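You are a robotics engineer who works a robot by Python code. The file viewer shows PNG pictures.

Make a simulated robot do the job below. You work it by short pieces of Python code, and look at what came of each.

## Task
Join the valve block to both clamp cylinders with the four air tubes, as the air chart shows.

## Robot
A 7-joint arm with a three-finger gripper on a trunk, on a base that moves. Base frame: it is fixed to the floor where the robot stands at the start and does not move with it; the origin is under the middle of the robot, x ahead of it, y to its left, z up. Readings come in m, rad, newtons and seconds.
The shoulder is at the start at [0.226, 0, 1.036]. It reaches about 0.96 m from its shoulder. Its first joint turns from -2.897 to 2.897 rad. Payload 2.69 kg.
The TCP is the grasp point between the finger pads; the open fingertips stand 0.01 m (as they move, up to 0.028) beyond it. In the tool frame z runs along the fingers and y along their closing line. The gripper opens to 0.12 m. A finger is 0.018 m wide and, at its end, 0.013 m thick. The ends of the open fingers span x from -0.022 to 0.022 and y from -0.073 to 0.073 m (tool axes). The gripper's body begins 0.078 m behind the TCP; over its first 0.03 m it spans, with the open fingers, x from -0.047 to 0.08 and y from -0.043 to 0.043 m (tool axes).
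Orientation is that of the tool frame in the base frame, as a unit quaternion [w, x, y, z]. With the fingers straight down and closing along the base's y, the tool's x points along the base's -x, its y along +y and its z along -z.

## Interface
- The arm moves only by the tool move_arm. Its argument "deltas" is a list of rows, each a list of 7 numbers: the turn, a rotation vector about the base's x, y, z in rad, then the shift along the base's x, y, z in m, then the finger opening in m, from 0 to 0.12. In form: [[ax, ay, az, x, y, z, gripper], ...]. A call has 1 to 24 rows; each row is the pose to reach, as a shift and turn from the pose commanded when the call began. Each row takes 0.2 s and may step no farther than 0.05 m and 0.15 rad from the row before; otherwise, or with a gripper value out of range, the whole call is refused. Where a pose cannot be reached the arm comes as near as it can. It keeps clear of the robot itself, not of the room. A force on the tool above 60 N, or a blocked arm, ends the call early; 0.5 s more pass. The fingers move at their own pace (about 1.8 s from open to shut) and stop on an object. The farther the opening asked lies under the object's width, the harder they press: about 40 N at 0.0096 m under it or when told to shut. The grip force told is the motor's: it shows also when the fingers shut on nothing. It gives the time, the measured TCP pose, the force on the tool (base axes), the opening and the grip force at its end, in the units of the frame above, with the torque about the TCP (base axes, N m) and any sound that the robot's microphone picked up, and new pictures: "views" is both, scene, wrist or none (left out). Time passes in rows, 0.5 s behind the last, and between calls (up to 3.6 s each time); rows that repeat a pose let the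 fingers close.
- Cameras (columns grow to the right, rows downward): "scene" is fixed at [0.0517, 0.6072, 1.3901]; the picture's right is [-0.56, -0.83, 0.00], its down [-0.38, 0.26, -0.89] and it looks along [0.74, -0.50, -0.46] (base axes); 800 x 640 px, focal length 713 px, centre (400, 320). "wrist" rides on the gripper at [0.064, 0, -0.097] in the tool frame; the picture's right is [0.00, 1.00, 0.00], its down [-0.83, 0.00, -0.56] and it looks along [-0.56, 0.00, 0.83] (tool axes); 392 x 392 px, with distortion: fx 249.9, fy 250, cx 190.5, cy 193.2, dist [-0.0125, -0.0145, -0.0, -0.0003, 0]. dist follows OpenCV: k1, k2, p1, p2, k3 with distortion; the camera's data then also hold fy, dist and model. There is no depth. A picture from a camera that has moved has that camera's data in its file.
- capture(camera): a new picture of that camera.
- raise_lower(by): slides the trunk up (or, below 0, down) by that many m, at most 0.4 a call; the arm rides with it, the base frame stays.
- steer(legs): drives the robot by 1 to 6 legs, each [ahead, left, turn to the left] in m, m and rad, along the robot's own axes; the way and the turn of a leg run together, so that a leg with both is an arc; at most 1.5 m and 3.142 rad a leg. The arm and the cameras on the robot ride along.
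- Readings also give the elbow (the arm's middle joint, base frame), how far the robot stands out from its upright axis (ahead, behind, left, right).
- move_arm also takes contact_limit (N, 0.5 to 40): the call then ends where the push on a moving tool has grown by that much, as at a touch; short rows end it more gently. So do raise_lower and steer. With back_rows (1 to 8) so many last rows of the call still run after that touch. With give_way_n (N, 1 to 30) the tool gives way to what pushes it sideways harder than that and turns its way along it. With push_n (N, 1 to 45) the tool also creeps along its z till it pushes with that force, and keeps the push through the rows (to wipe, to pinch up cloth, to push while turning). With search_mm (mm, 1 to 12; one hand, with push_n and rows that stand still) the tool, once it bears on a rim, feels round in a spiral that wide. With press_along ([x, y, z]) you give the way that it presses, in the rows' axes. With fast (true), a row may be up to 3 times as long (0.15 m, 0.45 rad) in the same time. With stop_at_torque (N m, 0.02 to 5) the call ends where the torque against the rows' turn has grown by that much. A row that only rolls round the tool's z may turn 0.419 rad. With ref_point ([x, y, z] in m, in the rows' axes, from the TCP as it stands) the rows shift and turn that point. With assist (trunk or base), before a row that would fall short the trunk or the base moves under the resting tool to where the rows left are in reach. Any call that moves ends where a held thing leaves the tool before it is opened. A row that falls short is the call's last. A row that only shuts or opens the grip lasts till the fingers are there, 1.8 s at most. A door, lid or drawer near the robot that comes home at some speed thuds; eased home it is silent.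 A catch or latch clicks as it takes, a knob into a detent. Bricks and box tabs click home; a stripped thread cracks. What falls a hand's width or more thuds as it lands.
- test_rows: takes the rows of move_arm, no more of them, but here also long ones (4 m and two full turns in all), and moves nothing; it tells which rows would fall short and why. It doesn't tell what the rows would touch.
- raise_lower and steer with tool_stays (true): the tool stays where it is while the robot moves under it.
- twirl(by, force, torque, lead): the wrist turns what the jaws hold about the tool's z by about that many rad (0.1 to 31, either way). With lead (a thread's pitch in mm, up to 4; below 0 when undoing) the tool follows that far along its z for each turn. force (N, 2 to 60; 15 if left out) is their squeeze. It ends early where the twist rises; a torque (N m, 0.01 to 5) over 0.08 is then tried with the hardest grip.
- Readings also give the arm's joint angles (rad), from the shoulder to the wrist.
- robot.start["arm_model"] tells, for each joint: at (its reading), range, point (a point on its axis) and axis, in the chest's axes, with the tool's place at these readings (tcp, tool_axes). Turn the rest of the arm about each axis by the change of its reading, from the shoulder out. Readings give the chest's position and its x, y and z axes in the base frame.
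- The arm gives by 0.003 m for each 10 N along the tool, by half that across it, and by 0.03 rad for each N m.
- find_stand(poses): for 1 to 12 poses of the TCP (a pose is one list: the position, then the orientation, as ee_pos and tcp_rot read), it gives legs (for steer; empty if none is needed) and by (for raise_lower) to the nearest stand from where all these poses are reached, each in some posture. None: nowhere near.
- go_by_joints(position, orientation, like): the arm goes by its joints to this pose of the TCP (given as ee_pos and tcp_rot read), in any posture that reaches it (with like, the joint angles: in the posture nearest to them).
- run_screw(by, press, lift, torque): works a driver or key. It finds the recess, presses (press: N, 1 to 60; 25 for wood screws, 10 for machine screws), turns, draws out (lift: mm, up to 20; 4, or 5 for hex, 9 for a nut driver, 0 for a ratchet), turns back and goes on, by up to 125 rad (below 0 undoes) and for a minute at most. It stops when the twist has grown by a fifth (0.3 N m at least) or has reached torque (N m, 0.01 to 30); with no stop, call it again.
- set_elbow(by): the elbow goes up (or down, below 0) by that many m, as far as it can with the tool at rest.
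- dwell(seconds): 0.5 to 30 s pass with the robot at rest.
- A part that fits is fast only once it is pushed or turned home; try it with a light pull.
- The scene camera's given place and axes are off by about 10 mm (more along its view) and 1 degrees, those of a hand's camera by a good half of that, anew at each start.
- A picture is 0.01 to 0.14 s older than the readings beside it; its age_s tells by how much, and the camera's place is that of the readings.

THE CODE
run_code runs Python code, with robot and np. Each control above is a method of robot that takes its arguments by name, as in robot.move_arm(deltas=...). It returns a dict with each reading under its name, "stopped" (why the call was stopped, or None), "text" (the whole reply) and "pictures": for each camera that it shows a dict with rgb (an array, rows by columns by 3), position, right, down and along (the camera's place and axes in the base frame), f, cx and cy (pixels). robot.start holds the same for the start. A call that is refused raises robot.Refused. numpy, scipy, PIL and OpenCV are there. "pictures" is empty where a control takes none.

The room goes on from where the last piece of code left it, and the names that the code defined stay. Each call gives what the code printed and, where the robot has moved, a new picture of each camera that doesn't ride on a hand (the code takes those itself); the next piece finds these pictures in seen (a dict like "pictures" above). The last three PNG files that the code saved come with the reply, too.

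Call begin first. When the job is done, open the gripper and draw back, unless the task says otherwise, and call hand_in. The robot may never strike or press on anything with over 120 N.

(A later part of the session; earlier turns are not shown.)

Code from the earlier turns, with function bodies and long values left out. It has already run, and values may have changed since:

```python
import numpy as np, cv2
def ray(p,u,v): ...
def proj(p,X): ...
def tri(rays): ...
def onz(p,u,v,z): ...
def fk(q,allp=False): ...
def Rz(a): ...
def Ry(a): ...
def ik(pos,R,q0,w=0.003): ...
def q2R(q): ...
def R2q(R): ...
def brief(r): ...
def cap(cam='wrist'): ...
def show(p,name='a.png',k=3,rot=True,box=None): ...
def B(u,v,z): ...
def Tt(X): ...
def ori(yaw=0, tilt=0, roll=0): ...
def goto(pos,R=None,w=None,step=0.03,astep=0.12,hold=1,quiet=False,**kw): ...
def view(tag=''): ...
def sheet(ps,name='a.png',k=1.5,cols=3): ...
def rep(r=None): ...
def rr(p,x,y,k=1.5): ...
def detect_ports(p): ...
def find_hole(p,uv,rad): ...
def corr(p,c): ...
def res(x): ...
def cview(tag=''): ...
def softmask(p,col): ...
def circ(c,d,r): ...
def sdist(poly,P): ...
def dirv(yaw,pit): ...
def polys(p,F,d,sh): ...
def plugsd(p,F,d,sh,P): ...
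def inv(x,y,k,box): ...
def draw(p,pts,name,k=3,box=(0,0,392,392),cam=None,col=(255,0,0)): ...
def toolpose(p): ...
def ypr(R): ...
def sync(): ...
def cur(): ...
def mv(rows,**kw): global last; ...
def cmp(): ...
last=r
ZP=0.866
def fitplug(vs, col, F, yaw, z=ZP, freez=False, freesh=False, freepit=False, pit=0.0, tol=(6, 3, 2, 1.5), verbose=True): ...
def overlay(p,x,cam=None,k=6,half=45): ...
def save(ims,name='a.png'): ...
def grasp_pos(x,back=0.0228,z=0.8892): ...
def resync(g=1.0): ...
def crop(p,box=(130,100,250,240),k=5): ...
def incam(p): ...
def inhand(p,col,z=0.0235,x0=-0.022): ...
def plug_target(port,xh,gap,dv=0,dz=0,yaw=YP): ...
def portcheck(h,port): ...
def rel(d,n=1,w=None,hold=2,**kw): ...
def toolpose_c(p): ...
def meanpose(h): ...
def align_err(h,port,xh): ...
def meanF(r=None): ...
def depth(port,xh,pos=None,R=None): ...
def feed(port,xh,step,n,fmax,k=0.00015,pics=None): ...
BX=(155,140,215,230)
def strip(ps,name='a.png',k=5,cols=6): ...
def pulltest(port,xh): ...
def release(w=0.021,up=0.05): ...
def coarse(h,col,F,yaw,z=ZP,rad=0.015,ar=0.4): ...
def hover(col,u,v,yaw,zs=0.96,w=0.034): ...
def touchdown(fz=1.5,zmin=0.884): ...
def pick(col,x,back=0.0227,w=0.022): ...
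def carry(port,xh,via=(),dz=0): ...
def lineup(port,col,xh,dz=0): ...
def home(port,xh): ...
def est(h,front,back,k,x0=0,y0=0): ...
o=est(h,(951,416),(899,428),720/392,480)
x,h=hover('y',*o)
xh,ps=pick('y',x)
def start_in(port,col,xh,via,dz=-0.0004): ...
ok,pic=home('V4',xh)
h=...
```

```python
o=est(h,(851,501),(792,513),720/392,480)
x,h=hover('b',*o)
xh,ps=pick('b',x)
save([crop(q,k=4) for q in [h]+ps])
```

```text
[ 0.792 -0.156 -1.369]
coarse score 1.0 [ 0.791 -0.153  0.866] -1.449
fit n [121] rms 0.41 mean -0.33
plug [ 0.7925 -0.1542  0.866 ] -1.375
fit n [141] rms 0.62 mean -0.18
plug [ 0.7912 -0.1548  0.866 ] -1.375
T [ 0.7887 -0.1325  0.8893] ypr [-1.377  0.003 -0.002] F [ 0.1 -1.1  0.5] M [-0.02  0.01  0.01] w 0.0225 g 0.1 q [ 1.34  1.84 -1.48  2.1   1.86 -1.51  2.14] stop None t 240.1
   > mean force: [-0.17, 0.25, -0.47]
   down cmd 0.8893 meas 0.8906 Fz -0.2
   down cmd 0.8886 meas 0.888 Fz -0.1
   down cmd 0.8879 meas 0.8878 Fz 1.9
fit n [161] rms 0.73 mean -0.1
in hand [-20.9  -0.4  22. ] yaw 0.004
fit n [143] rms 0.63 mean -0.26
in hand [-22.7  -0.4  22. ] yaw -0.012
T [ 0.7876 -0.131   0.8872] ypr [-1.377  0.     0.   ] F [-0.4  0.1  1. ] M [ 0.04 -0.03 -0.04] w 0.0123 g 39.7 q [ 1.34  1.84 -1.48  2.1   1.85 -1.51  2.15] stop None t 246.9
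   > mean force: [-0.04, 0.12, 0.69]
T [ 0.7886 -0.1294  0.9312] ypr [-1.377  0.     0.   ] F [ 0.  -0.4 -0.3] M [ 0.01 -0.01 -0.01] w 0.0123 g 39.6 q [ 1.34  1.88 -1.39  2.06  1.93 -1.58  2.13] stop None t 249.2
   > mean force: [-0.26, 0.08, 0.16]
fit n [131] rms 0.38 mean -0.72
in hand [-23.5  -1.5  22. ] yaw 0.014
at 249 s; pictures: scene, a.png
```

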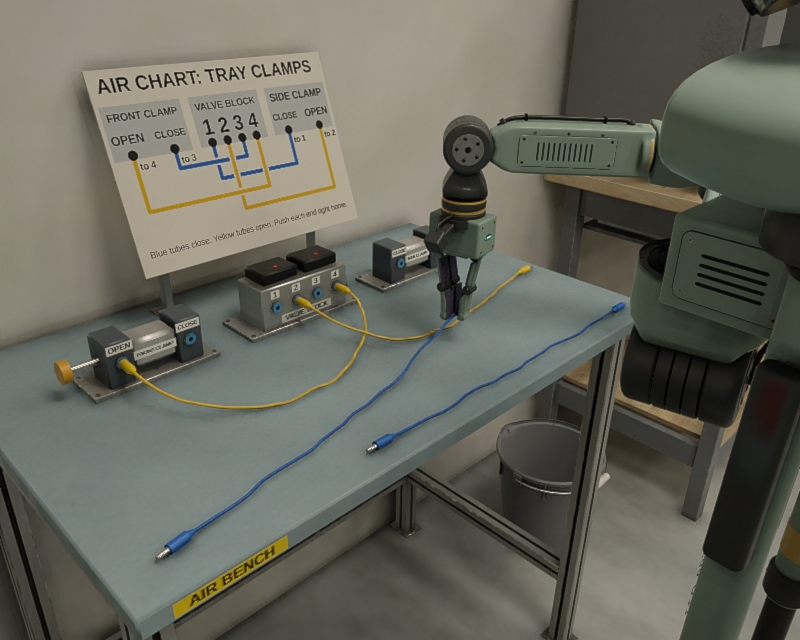

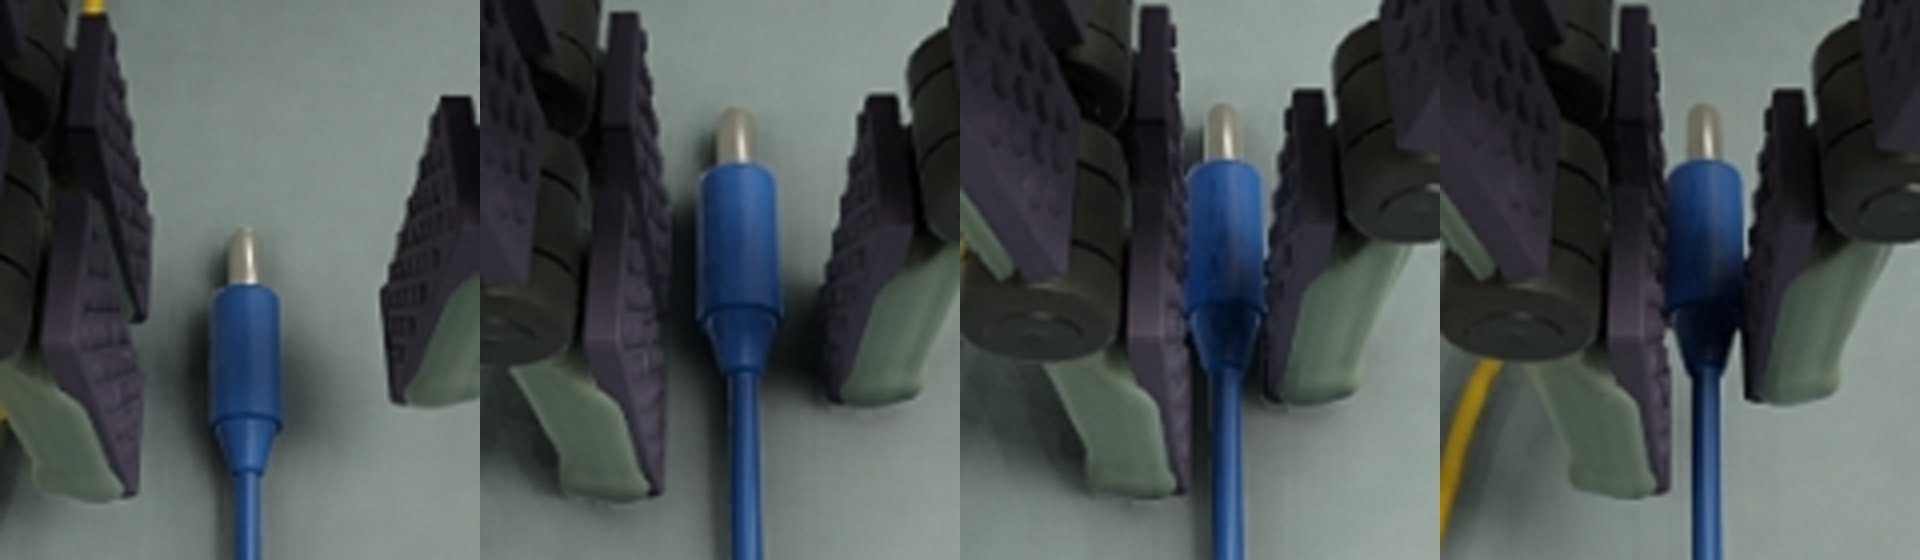

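```python
ok=start_in('V3','b',xh,[(0.84,-0.10,0.955,-0.8),(0.90,-0.04,0.955,-0.15)]); print(ok)
```

```text
T [ 0.9442 -0.0225  0.9266] ypr [0.028 0.002 0.002] F [-0.6  0.4 -0.4] M [-0.04 -0.04 -0.01] w 0.0123 g 40.0 q [ 0.78  1.76 -1.44  1.54  1.75 -1.7   0.76] stop None t 256.3
   > mean force: [0.14, -0.33, -0.36]
fit n [134] rms 0.54 mean -0.4
in hand [-23.4  -1.6  22. ] yaw 0.022
pred [184.4 223.1] found [184.1 224.3]
port-tip (tool mm): pose [-10.2  -0.5  -0. ] picture [-10.6  -0.1  -0.3]
pred [182.5 220.5] found [184.  221.2]
port-tip (tool mm): pose [-6.6 -1.  -0.5] picture [-7.3 -0.1 -1. ]
pred [184.1 220.4] found [184.  219.7]
port-tip (tool mm): pose [-6.5 -0.4 -0.6] picture [-6.4 -0.1 -0.5]
0 tip [-5.3  1.3  0.9] F [0.  0.1 0.1] M [ 0.03 -0.02 -0.02] ypr [0.028 0.002 0.002] 0.0123 None []
1 tip [-2.6  0.5  0.1] F [ 0.   0.1 -0.3] M [-0.04  0.02  0.02] ypr [0.028 0.002 0.002] 0.0123 None []
2 tip [-0.6 -0.6 -0.3] F [-0.1 -0.   0.2] M [ 0.01 -0.01  0.01] ypr [0.028 0.002 0.002] 0.0123 None []
3 tip [-1.   0.4  0.4] F [ 0.1  0.5 -0.4] M [0.02 0.02 0.  ] ypr [0.028 0.002 0.002] 0.0123 None []
4 tip [2.  1.5 0.1] F [ 0.1 -0.3 -0.4] M [ 0.01 -0.01  0.  ] ypr [0.028 0.002 0.002] 0.0123 None []
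5 tip [2.1 0.4 0.2] F [-0.6  1.  -0.9] M [0.   0.06 0.04] ypr [0.03  0.004 0.002] 0.0123 None []
6 tip [2.9 0.5 0.3] F [-2.   0.3 -0.9] M [0.02 0.06 0.04] ypr [0.028 0.004 0.002] 0.0123 None []
7 tip [ 4.   1.  -0.9] F [-3.4  0.5 -0.3] M [ 0.    0.08 -0.03] ypr [0.028 0.004 0.002] 0.0123 None []
True
at 267 s; pictures: scene, a.png, b.png
```

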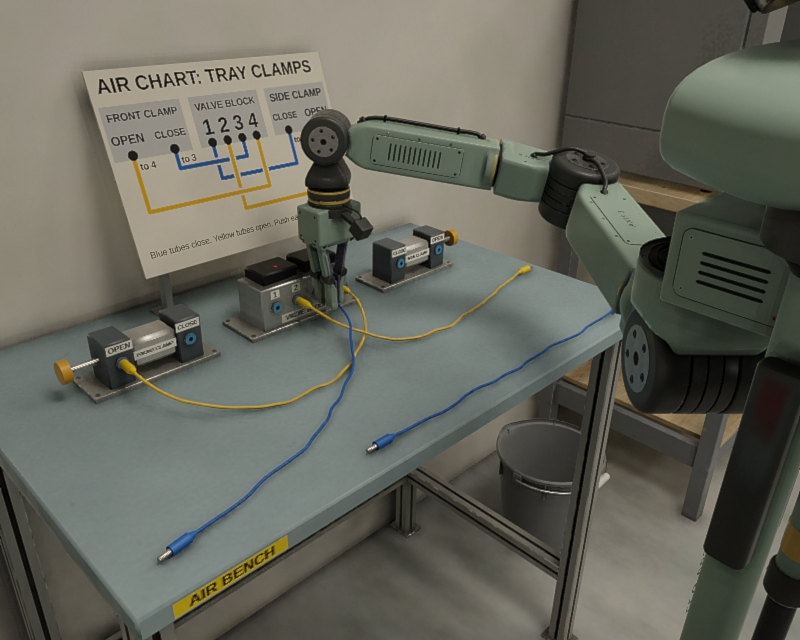

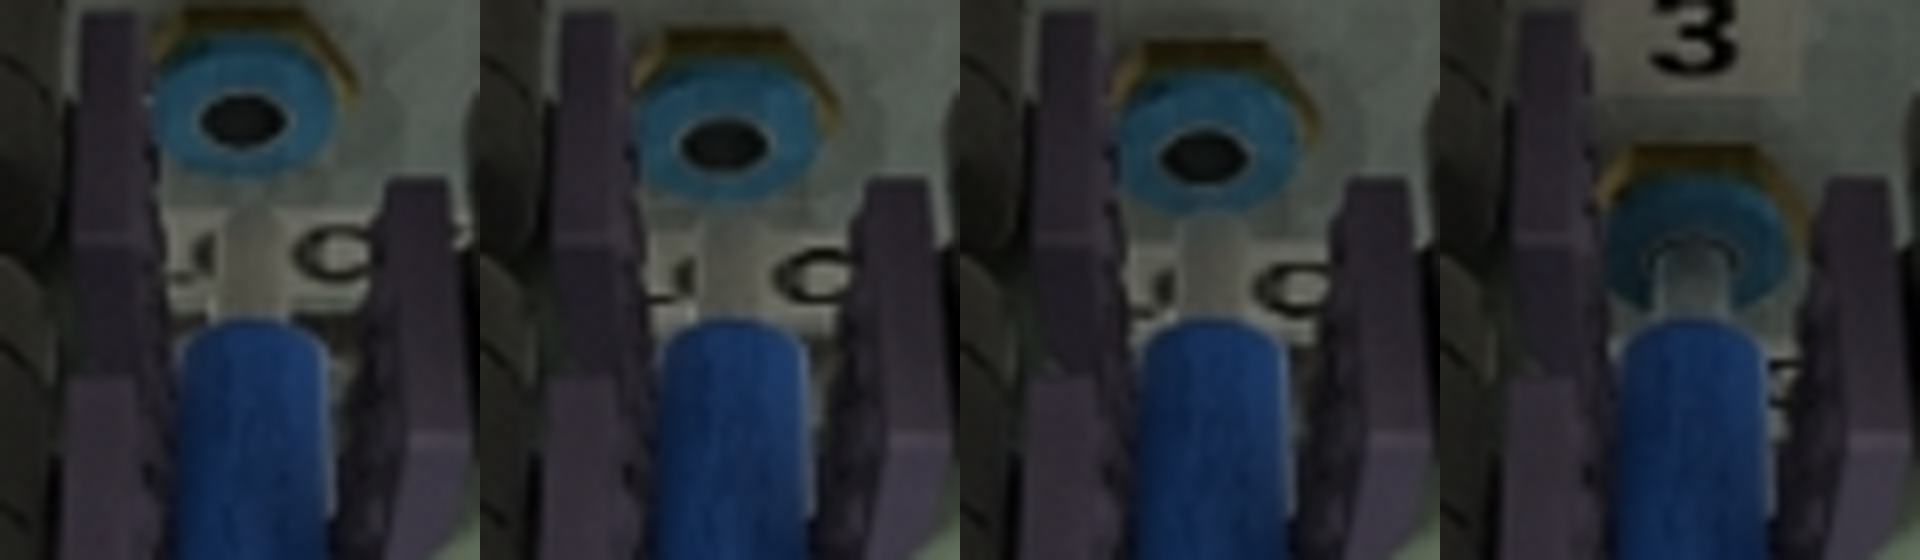

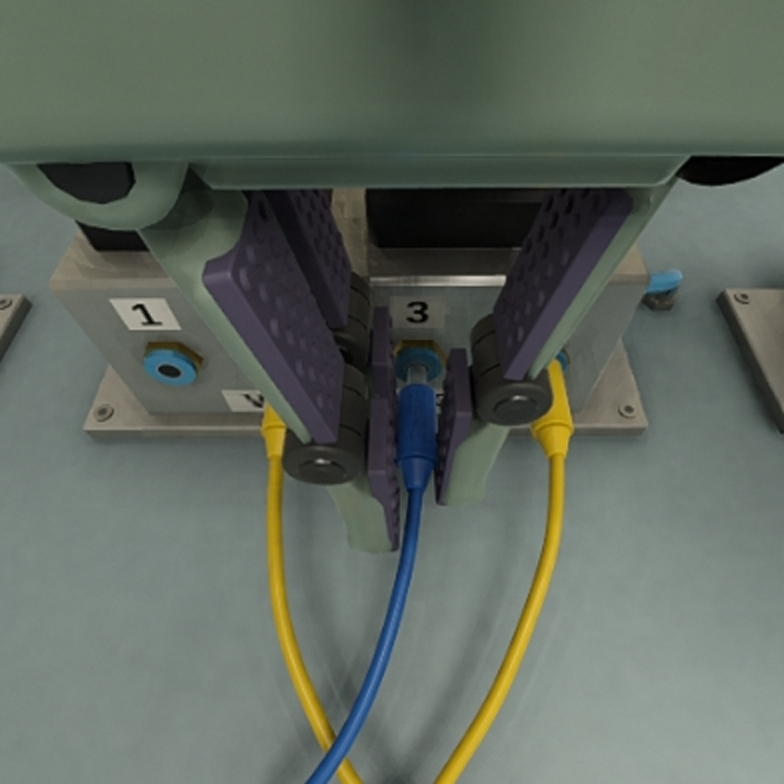

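```python
ok,pic=home('V3',xh); print(ok)
if ok:
    release()
    goto(B(0.85,0.1,1.0),ori(0.5,0),w=0.06,hold=0,quiet=True)
    goto(B(0.71,0.33,0.98),ori(1.5,0),w=0.08,hold=4); h=cview()
    save([crop(pic,BX,8)[:720],cv2.resize(h['rgb'],(720,720))[::-1,::-1]])
```

```text
0 tip [ 5.7  0.3 -0.2] F [-4.4  2.  -2.1] M [0.06 0.21 0.06] ypr [0.03  0.01  0.001] 0.0123 None []
1 tip [ 7.3  0.3 -0.6] F [-3.8  0.5 -0.1] M [-0.03  0.08 -0.01] ypr [0.026 0.004 0.   ] 0.0123 None []
2 tip [ 9.5  1.9 -2. ] F [-5.3  0.5  0.1] M [0.01 0.14 0.  ] ypr [0.026 0.006 0.001] 0.0123 None []
3 tip [ 9.3  2.1 -0.7] F [-8.2  1.  -0.3] M [0.02 0.17 0.07] ypr [0.028 0.01  0.001] 0.0123 None []
4 tip [ 9.8  2.1 -0.7] F [-10.2  -0.1   0.2] M [ 0.05  0.18 -0.02] ypr [ 0.026  0.012 -0.001] 0.0123 None []
5 tip [10.3  1.2 -0.5] F [-12.9  -0.7  -0.2] M [-0.01  0.25 -0.02] ypr [ 0.026  0.012 -0.001] 0.0123 None []
6 tip [13.2  1.3 -1.2] F [-10.1  -0.7  -0.2] M [-0.04  0.19 -0.03] ypr [ 0.026  0.012 -0.001] 0.0123 None []
7 tip [14.2  1.5  0.1] F [-10.    0.3  -0.3] M [-0.    0.22 -0.01] ypr [ 0.028  0.012 -0.001] 0.0123 None ['heard: snap']
8 tip [14.4  1.4  0.1] F [-15.2  -1.3  -0.4] M [-0.03  0.3   0.03] ypr [ 0.026  0.016 -0.002] 0.0123 None []
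9 tip [14.5  1.5  0.1] F [-20.5  -1.6  -0.4] M [0.01 0.38 0.03] ypr [0.028 0.02  0.   ] 0.0123 None []
eased [14.5  1.5  0.2] [-2.9 -0.4 -0.6]
pull [14.5  1.5  0.2] [ 2.1 -1.  -0.3] []
pull [14.5  1.4  0.2] [ 2.1 -1.7 -0.2] []
pull [14.5  1.5  0.2] [ 6.1 -1.1 -0.1] []
back [14.5  1.5  0.2] [ 1.1 -0.8 -1.8]
True
T [ 0.969  -0.0213  0.9273] ypr [0.026 0.002 0.   ] F [-1.  -0.1  0.4] M [-0.01  0.    0.  ] w 0.0213 g 0.0 q [ 0.72  1.76 -1.46  1.42  1.74 -1.71  0.7 ] stop None t 282.5
   > mean force: [0.25, -0.05, -0.41]
T [ 0.9659 -0.0207  0.978 ] ypr [0.026 0.004 0.002] F [ 0.1  0.6 -0.4] M [-0.03 -0.    0.01] w 0.0213 g 0.0 q [ 0.7   1.83 -1.41  1.38  1.8  -1.77  0.69] stop None t 285.4
T [0.7116 0.3303 0.9797] ypr [ 1.5    0.007 -0.001] F [ 0.4 -0.1 -0.4] M [ 0.04  0.01 -0.02] w 0.08 g 0.2 q [ 0.08  1.83 -1.32  1.76  1.88 -1.76  0.25] stop None t 290.0
   > mean force: [0.12, 0.13, -0.34]
at 290 s; pictures: scene, a.png
```

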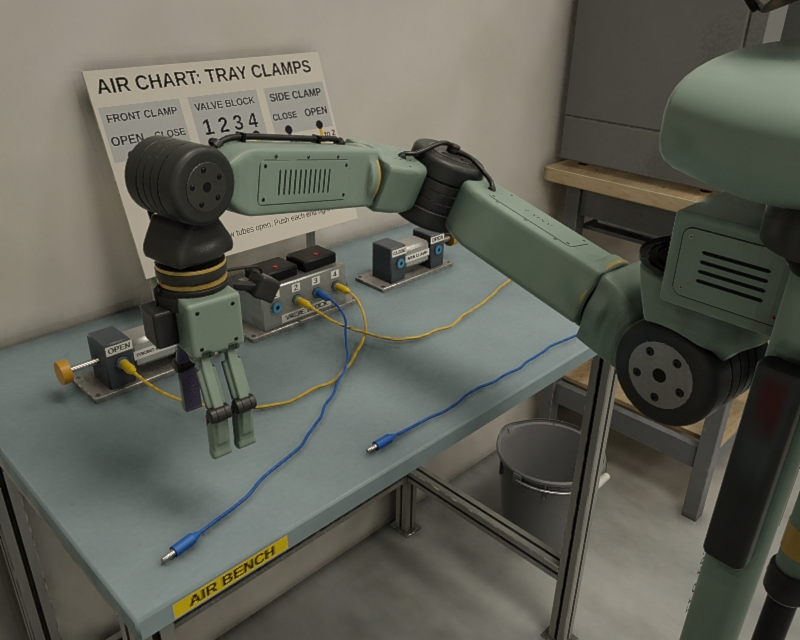

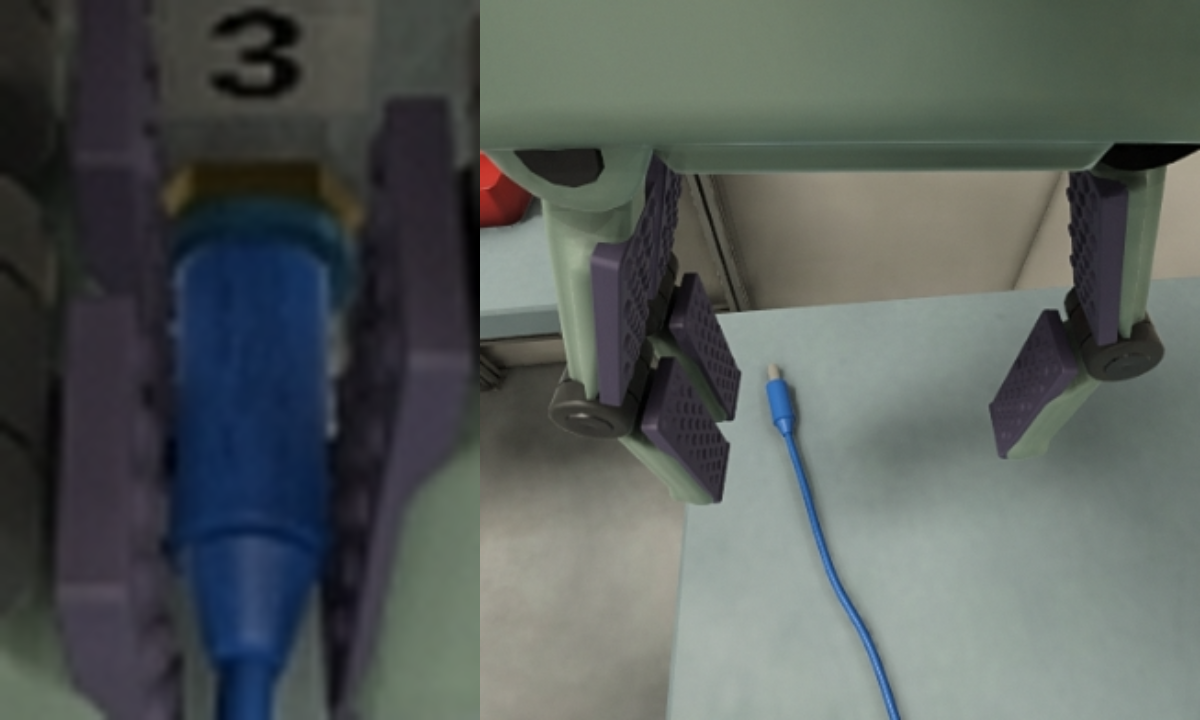

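```python
o=est(h,(776,384),(787,432),720/392,480)
x,h=hover('b',*o)
xh,ps=pick('b',x)
save([crop(q,k=4) for q in [h]+ps])
```

```text
[0.672 0.404 1.775]
coarse score 1.0 [0.6735 0.4069 0.866 ] 1.695
fit n [115] rms 0.39 mean -0.44
plug [0.6729 0.4055 0.866 ] 1.776
fit n [128] rms 0.47 mean -0.41
plug [0.6718 0.4039 0.866 ] 1.769
T [0.6781 0.3821 0.8895] ypr [1.775 0.    0.   ] F [ 0.1 -0.1  1.5] M [-0.03  0.02  0.  ] w 0.0217 g 0.0 q [-0.06  1.71 -1.46  1.78  1.73 -1.65  0.08] stop None t 295.0
   > mean force: [0.27, -0.1, -0.17]
   down cmd 0.8893 meas 0.8879 Fz -0.1
   down cmd 0.8886 meas 0.8876 Fz 1.7
fit n [133] rms 0.51 mean -0.15
in hand [-23.6  -0.   22. ] yaw -0.029
   down cmd 0.8879 meas 0.8882 Fz 1.4
   down cmd 0.8872 meas 0.8882 Fz 2.3
fit n [151] rms 0.6 mean -0.22
in hand [-23.1   0.5  22. ] yaw -0.026
T [0.6775 0.3806 0.888 ] ypr [1.767 0.    0.   ] F [-0.2 -0.6  0.5] M [0.01 0.05 0.04] w 0.0116 g 39.8 q [-0.06  1.72 -1.47  1.78  1.74 -1.63  0.09] stop None t 302.5
   > mean force: [-0.11, -0.39, 1.1]
T [0.6761 0.382  0.9301] ypr [1.767 0.003 0.001] F [ 0.2 -0.4 -0.1] M [-0.01  0.05 -0.01] w 0.0116 g 39.9 q [-0.07  1.76 -1.4   1.75  1.79 -1.7   0.08] stop None t 304.9
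   > mean force: [0.18, -0.19, 0.0]
fit n [110] rms 0.4 mean -0.42
in hand [-23.8  -0.1  22. ] yaw -0.035
at 305 s; pictures: scene, a.png
```

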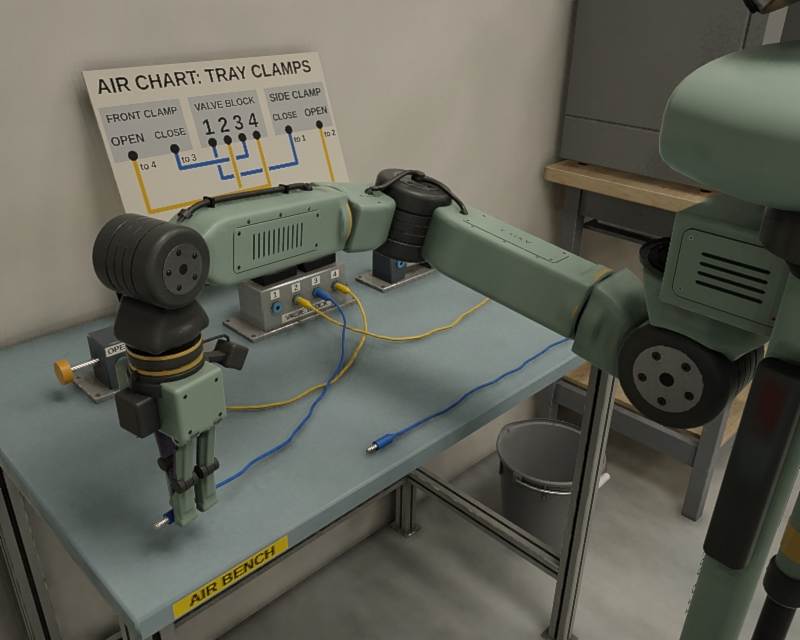

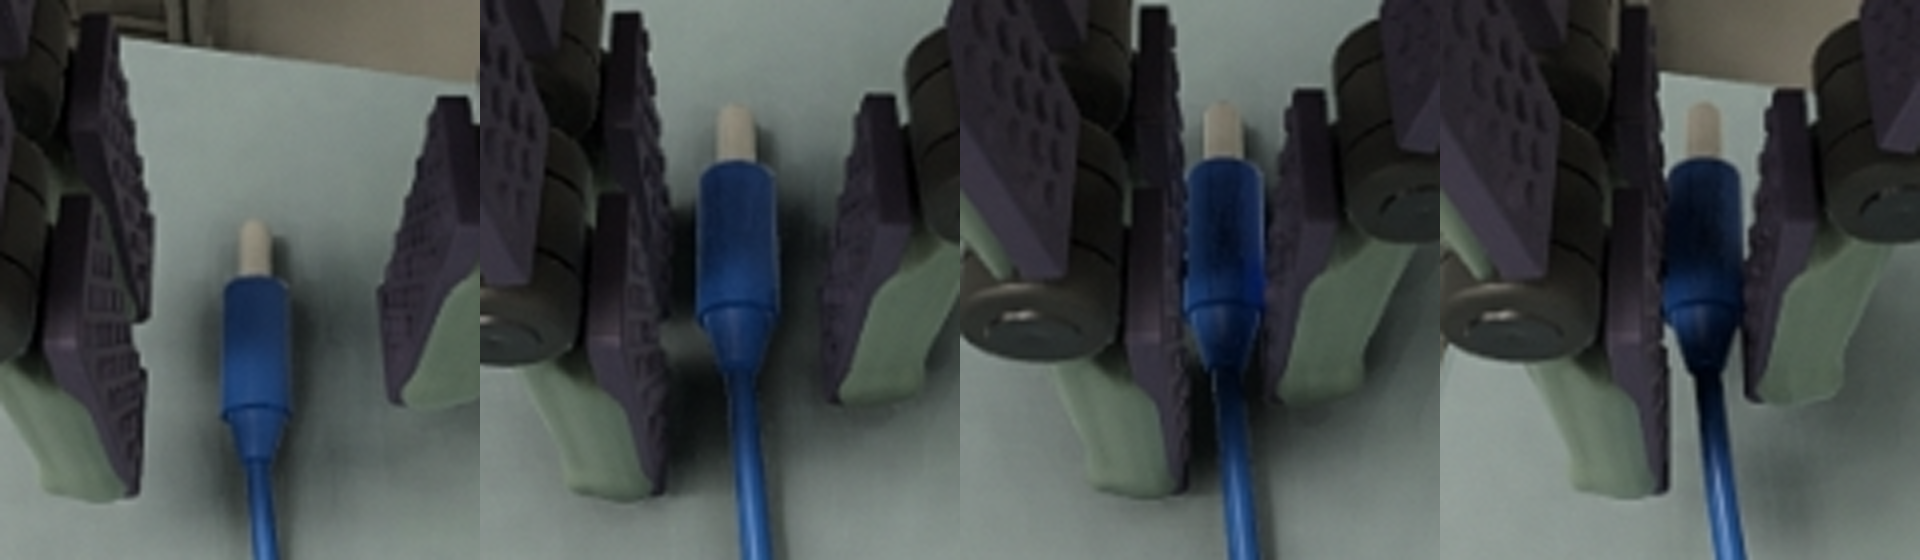

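```python
ok=start_in('FC','b',xh,[(0.76,0.32,0.95,1.0),(0.86,0.235,0.95,0.3)]); print(ok)
```

```text
T [0.9379 0.2055 0.9257] ypr [ 0.026 -0.002 -0.002] F [ 0.2 -0.1 -0.2] M [ 0.02 -0.   -0.02] w 0.0116 g 39.5 q [ 0.28  1.8  -1.53  1.35  1.79 -1.66  1.05] stop None t 312.5
   > mean force: [0.23, 0.19, -0.02]
fit n [135] rms 0.54 mean -0.4
in hand [-23.5  -1.2  22. ] yaw -0.001
pred [186.  226.9] found [185.4 225.2]
port-tip (tool mm): pose [-10.7   1.6  -2.1] picture [-10.    0.8  -1.5]
pred [184.1 222.2] found [184.2 222. ]
port-tip (tool mm): pose [-8.4  0.3 -0.2] picture [-8.4  0.  -0.2]
pred [184.5 220.4] found [183.7 219.9]
port-tip (tool mm): pose [-6.5 -0.1 -0.8] picture [-6.2 -0.2 -0.6]
0 tip [-5.  -0.7  0.5] F [ 0.  -0.  -0.6] M [-0.01 -0.05  0.01] ypr [ 0.026 -0.002 -0.002] 0.0116 None []
1 tip [-3.5  0.6 -0.2] F [-0.  -0.  -0.4] M [ 0.01 -0.    0.  ] ypr [ 0.026 -0.002 -0.002] 0.0116 None []
2 tip [-1.7  0.3  0.1] F [ 0.1  0.1 -0.3] M [ 0.02  0.01 -0.04] ypr [ 0.026 -0.002 -0.002] 0.0116 None []
3 tip [-1.5 -0.8  0.3] F [-0.3 -0.1  0.1] M [-0.01 -0.01  0.  ] ypr [ 0.026 -0.002 -0.002] 0.0116 None []
4 tip [ 1.4 -1.5 -0.7] F [ 0.1 -0.1 -0.1] M [-0.02 -0.01  0.02] ypr [ 0.026 -0.002 -0.002] 0.0116 None []
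5 tip [ 1.2 -0.2  0. ] F [-0.4 -0.  -0. ] M [0.02 0.01 0.01] ypr [ 0.026 -0.002 -0.002] 0.0116 None []
6 tip [ 5.1 -0.2 -0.7] F [-2.4 -0.9 -0.7] M [0.01 0.01 0.01] ypr [ 0.024  0.004 -0.002] 0.0116 None []
7 tip [ 5.5 -0.1 -0.7] F [-4.6 -0.9 -0.1] M [-0.05  0.11 -0.03] ypr [ 0.026  0.006 -0.001] 0.0116 None []
True
at 323 s; pictures: scene, a.png, b.png
```

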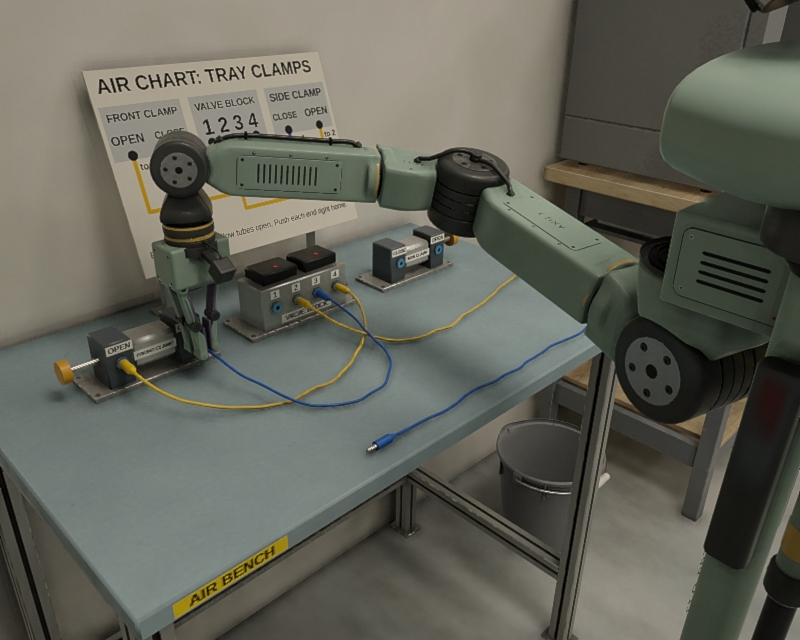

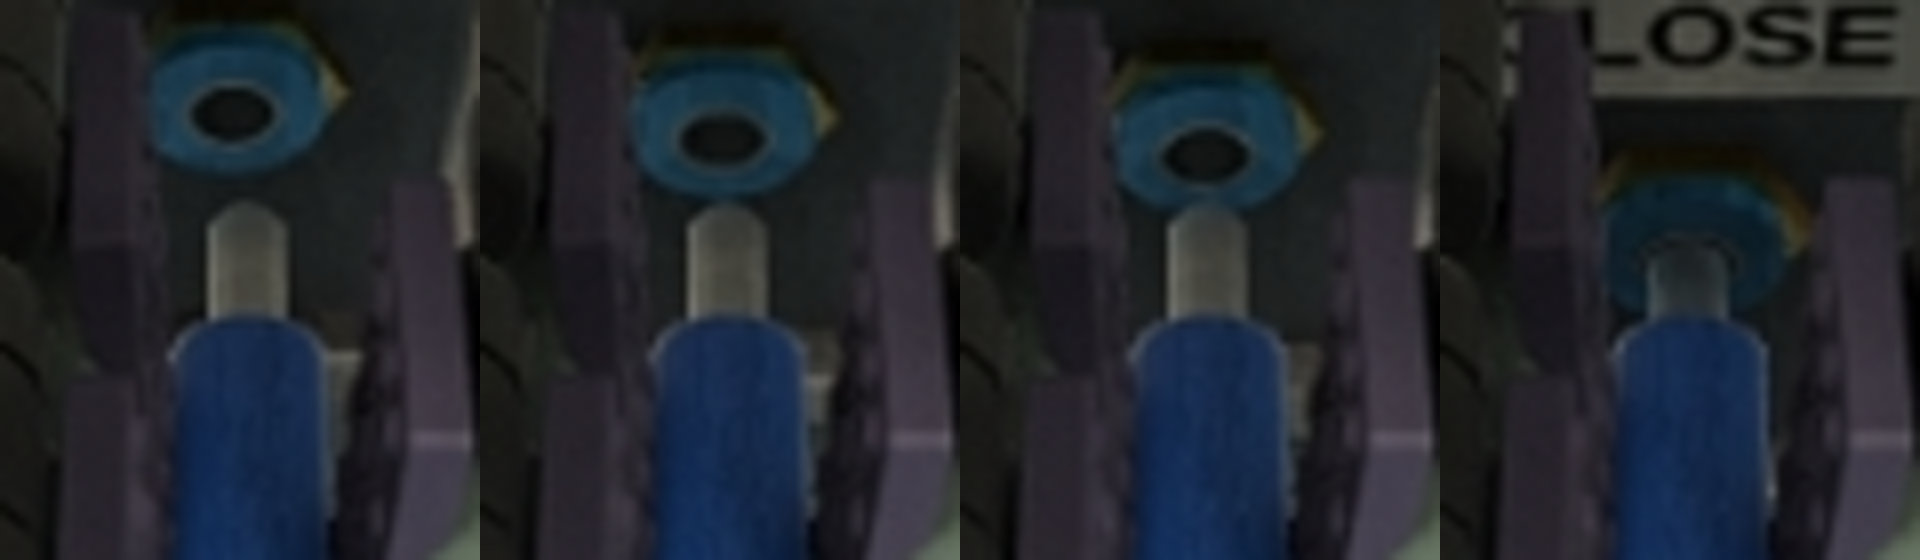

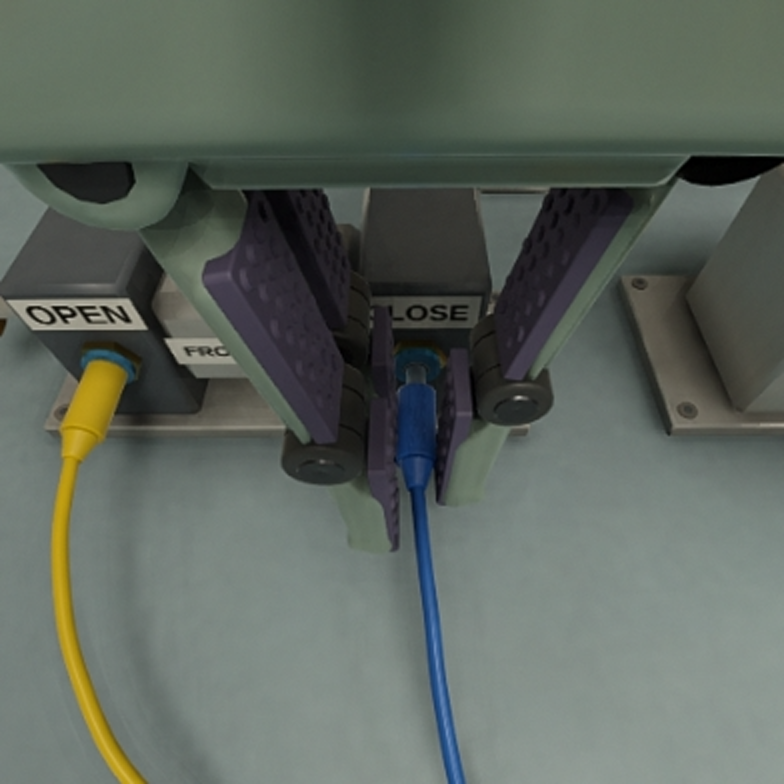

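```python
ok,pic=home('FC',xh); print(ok)
if ok:
    release()
    goto(B(0.88,-0.1,1.0),ori(-0.4,0),w=0.06,hold=0,quiet=True)
    goto(B(0.87,-0.37,0.98),ori(-1.3,0),w=0.08,hold=4); h=cview()
    save([crop(pic,BX,8)[:720],cv2.resize(h['rgb'],(720,720))[::-1,::-1]])
```

```text
0 tip [ 6.7  0.2 -0.7] F [-2.8 -1.3 -0.7] M [-0.04  0.09 -0.02] ypr [ 0.026  0.006 -0.001] 0.0116 None []
1 tip [ 7.5 -0.3 -1.2] F [-3.4 -0.3 -0.7] M [-0.    0.09  0.  ] ypr [ 0.028  0.005 -0.006] 0.0116 None []
2 tip [ 8.4 -0.1 -0.2] F [-4.9 -0.2 -0.8] M [-0.02  0.11 -0.02] ypr [ 0.028  0.009 -0.005] 0.012 None []
3 tip [ 9.2  0.1 -0.6] F [-7.9 -1.  -0.4] M [-0.01  0.17 -0.01] ypr [ 0.028  0.009 -0.005] 0.012 None []
4 tip [10.2  0.4 -2. ] F [-10.1  -0.7  -0.8] M [ 0.01  0.23 -0.02] ypr [ 0.028  0.011 -0.005] 0.012 None []
5 tip [11.  -0.5 -1.9] F [-12.6  -1.6   1.2] M [-0.03  0.23 -0.06] ypr [ 0.028  0.01  -0.003] 0.012 None []
6 tip [14.   0.5 -1.1] F [-9.9 -0.1  0.6] M [0.01 0.16 0.01] ypr [ 0.028  0.008 -0.001] 0.012 None []
7 tip [14.2  0.3 -1.4] F [-10.1   0.3   0.8] M [0.01 0.19 0.05] ypr [ 0.028  0.008 -0.001] 0.012 None ['heard: snap']
8 tip [14.2  0.5 -1.6] F [-15.2   0.1  -0. ] M [-0.01  0.29  0.05] ypr [ 0.032  0.014 -0.001] 0.012 None []
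9 tip [14.1  0.4 -1.6] F [-18.   -2.   -0.2] M [-0.07  0.32 -0.01] ypr [ 0.03   0.019 -0.006] 0.012 None []
10 tip [14.1  0.4 -1.6] F [-19.7  -1.7   1.7] M [-0.04  0.3  -0.02] ypr [ 0.032  0.019 -0.006] 0.012 None []
11 tip [14.2  0.5 -1.8] F [-23.4  -2.1   1.4] M [-0.03  0.34 -0.03] ypr [ 0.032  0.023 -0.006] 0.012 None []
eased [14.3  0.6 -1.6] [-6.9  0.9 -0.2]
pull [14.2  0.4 -1.7] [-3.8  1.8 -0.1] []
pull [14.2  0.5 -1.6] [-0.1  3.1 -0.1] []
pull [14.3  0.4 -1.5] [ 3.7  3.8 -1.7] []
pull [13.9 -0.1 -0. ] [ 5.5  4.5 -0.1] []
back [13.8 -0.1 -0.1] [ 0.8  3.4 -1.3]
True
T [0.9627 0.2072 0.9269] ypr [0.022 0.    0.   ] F [-0.3 -0.8  0.3] M [-0.   -0.01  0.01] w 0.0212 g 0.1 q [ 0.23  1.8  -1.55  1.22  1.78 -1.67  0.98] stop None t 340.7
   > mean force: [0.17, 0.62, 0.05]
T [0.9609 0.2067 0.9772] ypr [0.02 0.   0.  ] F [-0.1  0.8  0.5] M [-0.01 -0.02  0.  ] w 0.0212 g 0.0 q [ 0.22  1.87 -1.51  1.17  1.82 -1.74  0.96] stop None t 343.9
T [ 0.872  -0.3725  0.9786] ypr [-1.298  0.004 -0.005] F [ 0.5  0.7 -0.4] M [-0.03  0.02 -0.03] w 0.0805 g 0.1 q [ 1.3   1.86 -1.46  1.29  1.82 -1.75  1.33] stop None t 349.4
   > mean force: [0.3, -0.12, 0.19]
at 349 s; pictures: scene, a.png
```

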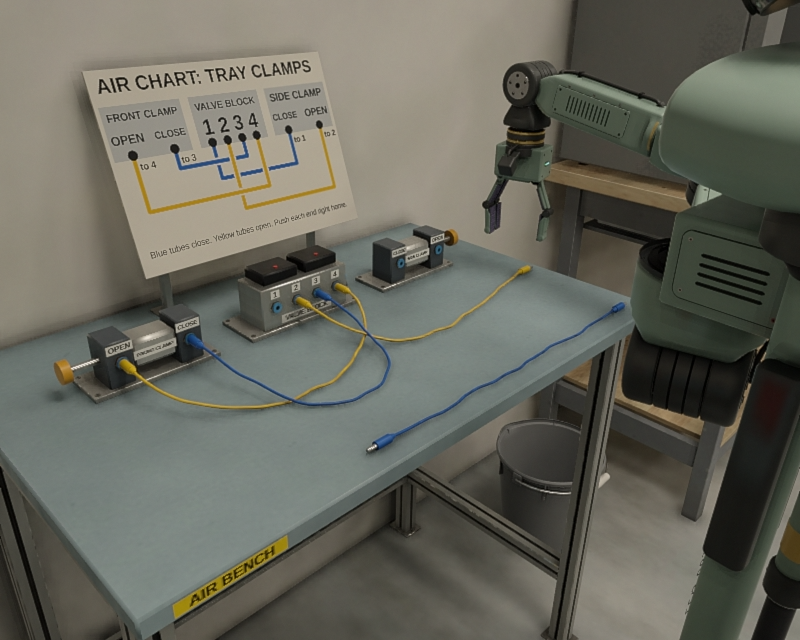

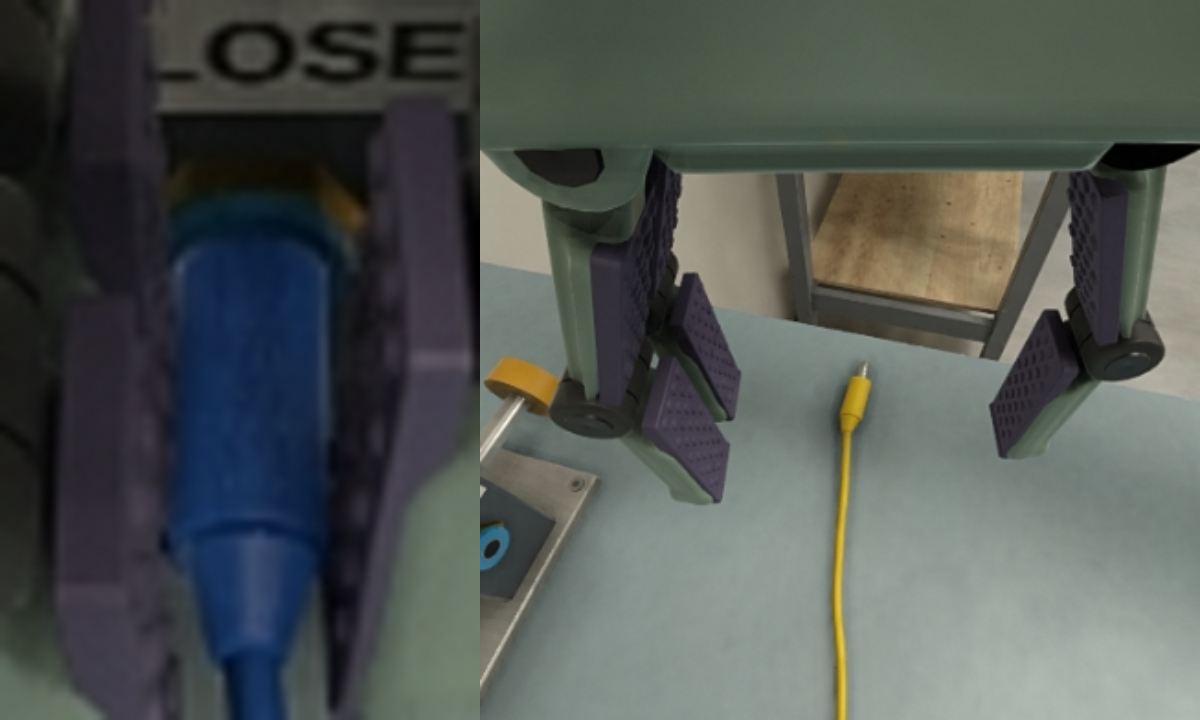

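```python
o=est(h,(861,382),(848,430),720/392,480)
x,h=hover('y',*o)
xh,ps=pick('y',x)
save([crop(q,k=4) for q in [h]+ps])
```

```text
[ 0.889 -0.445 -1.538]
coarse score 1.0 [ 0.8875 -0.446   0.866 ] -1.618
fit n [124] rms 0.45 mean 0.31
plug [ 0.8892 -0.4451  0.866 ] -1.566
fit n [168] rms 0.61 mean 0.3
plug [ 0.8889 -0.4437  0.866 ] -1.566
T [ 0.8893 -0.4196  0.8891] ypr [-1.565  0.001  0.002] F [ 0.   0.  -0.2] M [-0.01  0.01 -0.01] w 0.0212 g 0.1 q [ 1.26  1.74 -1.58  1.17  1.73 -1.63  1.48] stop None t 354.1
   > mean force: [-0.21, -0.11, 0.1]
   down cmd 0.8893 meas 0.8896 Fz 0.0
   down cmd 0.8886 meas 0.8879 Fz 0.4
   down cmd 0.8879 meas 0.8879 Fz 1.3
   down cmd 0.8872 meas 0.8879 Fz 2.2
fit n [147] rms 0.61 mean 0.23
in hand [-22.2  -0.6  22. ] yaw 0.0
T [ 0.8896 -0.4209  0.8869] ypr [-1.565  0.     0.   ] F [-0.2  0.   1.3] M [0.01 0.04 0.04] w 0.0121 g 39.6 q [ 1.26  1.74 -1.58  1.17  1.73 -1.63  1.48] stop None t 359.7
   > mean force: [0.13, 0.09, 1.92]
T [ 0.8897 -0.4187  0.9298] ypr [-1.565  0.     0.   ] F [ 0.7 -0.3 -0.1] M [ 0.04 -0.02  0.02] w 0.0121 g 39.3 q [ 1.24  1.8  -1.55  1.13  1.77 -1.68  1.47] stop None t 362.1
   > mean force: [-0.18, -0.31, 0.15]
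fit n [140] rms 0.49 mean -0.5
in hand [-23.4  -2.   22. ] yaw 0.029
at 362 s; pictures: scene, a.png
```

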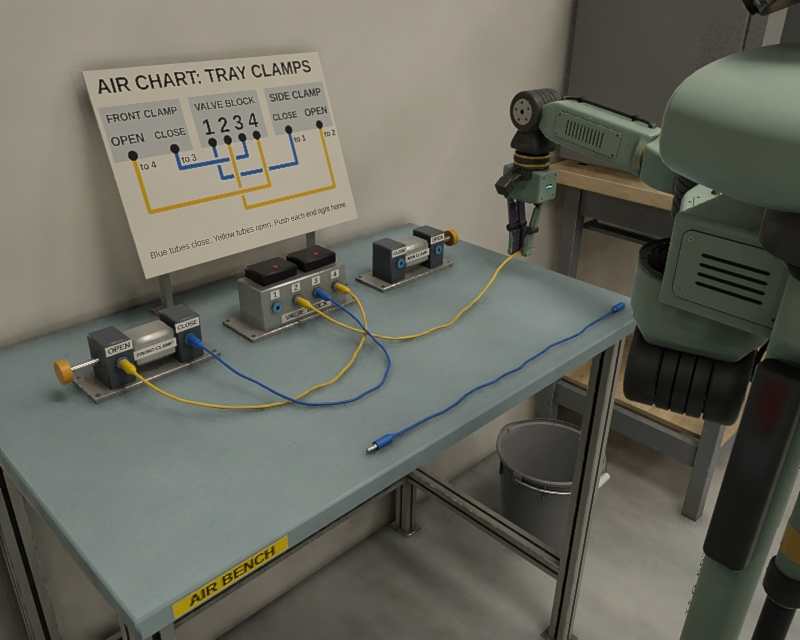

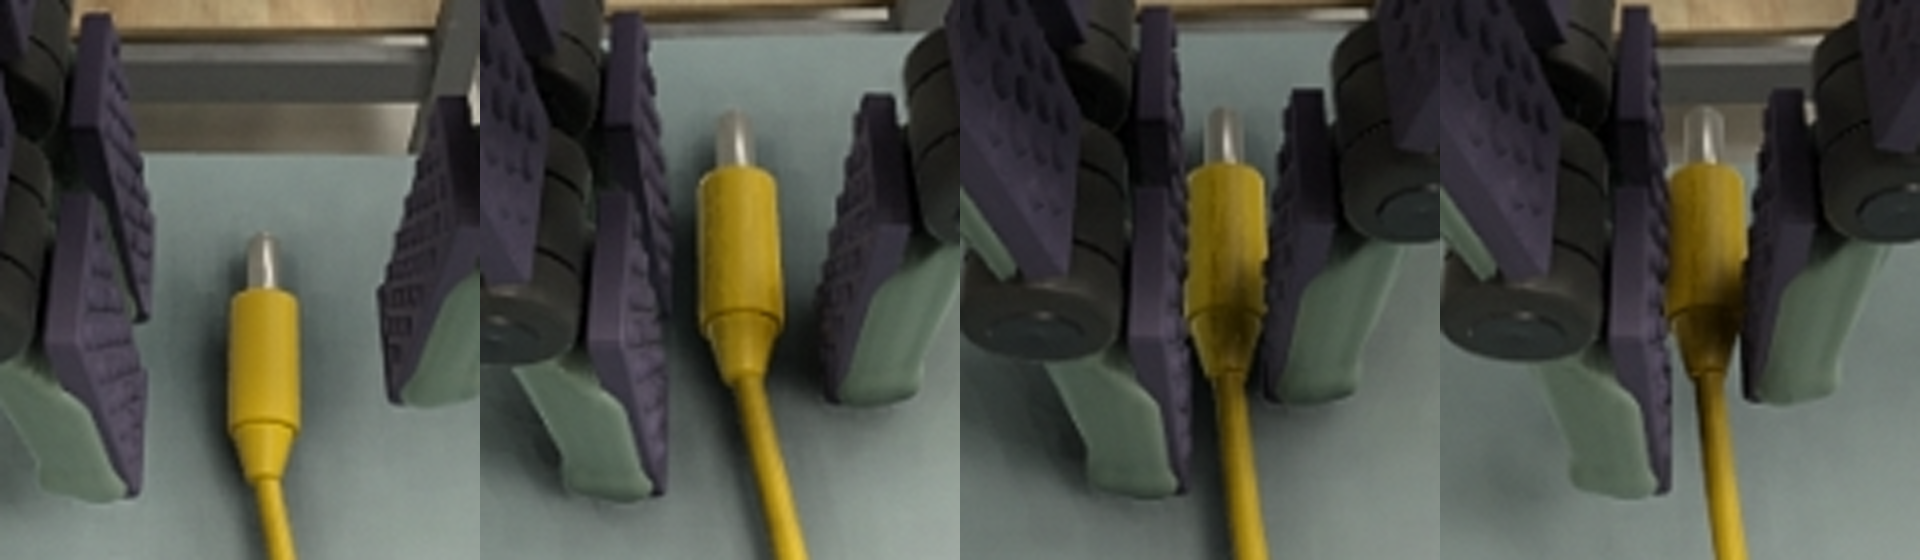

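```python
ok=start_in('SO','y',xh,[(0.895,-0.37,0.94,-0.9),(0.915,-0.325,0.94,-0.25)]); print(ok)
```

```text
T [ 0.9507 -0.312   0.9261] ypr [ 0.024  0.004 -0.004] F [-0.2  0.2 -0.3] M [-0.02  0.02 -0.02] w 0.0121 g 39.7 q [ 1.06  1.75 -1.5   1.17  1.71 -1.71  0.1 ] stop None t 369.4
   > mean force: [0.09, 0.22, -0.27]
fit n [135] rms 0.58 mean -0.19
in hand [-23.1  -1.6  22. ] yaw 0.017
pred [181.4 224.7] found [182.3 225.4]
port-tip (tool mm): pose [-11.   -1.2  -1.1] picture [-11.   -1.3  -1.1]
pred [185.6 221. ] found [185.  221.6]
port-tip (tool mm): pose [-8.2  1.  -0.4] picture [-8.3  0.5 -0.4]
pred [186.5 219.5] found [184.1 219.3]
port-tip (tool mm): pose [-6.4  0.8 -0.5] picture [-6.3 -0.  -0.4]
0 tip [-4.6 -0.  -0.3] F [ 0.   0.2 -0.4] M [-0.01  0.03 -0.01] ypr [ 0.024  0.007 -0.005] 0.0121 None []
1 tip [-3.6 -0.8  0.6] F [ 0.3 -0.1 -0.3] M [0.03 0.   0.02] ypr [ 0.024  0.007 -0.005] 0.0121 None []
2 tip [-2.5  0.4 -1.2] F [ 0.   0.  -0.3] M [-0.   -0.01  0.  ] ypr [ 0.024  0.005 -0.006] 0.0121 None []
3 tip [-0.  -0.5 -0.5] F [ 0.1  0.1 -0.2] M [-0.   -0.02  0.01] ypr [ 0.024  0.005 -0.006] 0.0121 None []
4 tip [ 1.5 -0.9  0. ] F [-0.  -0.3 -0.1] M [ 0.02 -0.01  0.  ] ypr [ 0.024  0.005 -0.006] 0.0121 None []
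5 tip [ 1.7 -0.5  0.5] F [-0.3 -0.1  0.5] M [-0.   -0.02 -0.02] ypr [ 0.024  0.005 -0.006] 0.0121 None []
6 tip [ 2.9 -0.2 -1. ] F [-2.6 -0.6  0.4] M [-0.03  0.02  0.01] ypr [ 0.024  0.007 -0.005] 0.0121 None []
7 tip [ 4.3 -1.2 -0.6] F [-4.   0.1  0. ] M [-0.02  0.11  0.  ] ypr [ 0.024  0.011 -0.005] 0.0121 None []
True
at 380 s; pictures: scene, a.png, b.png
```

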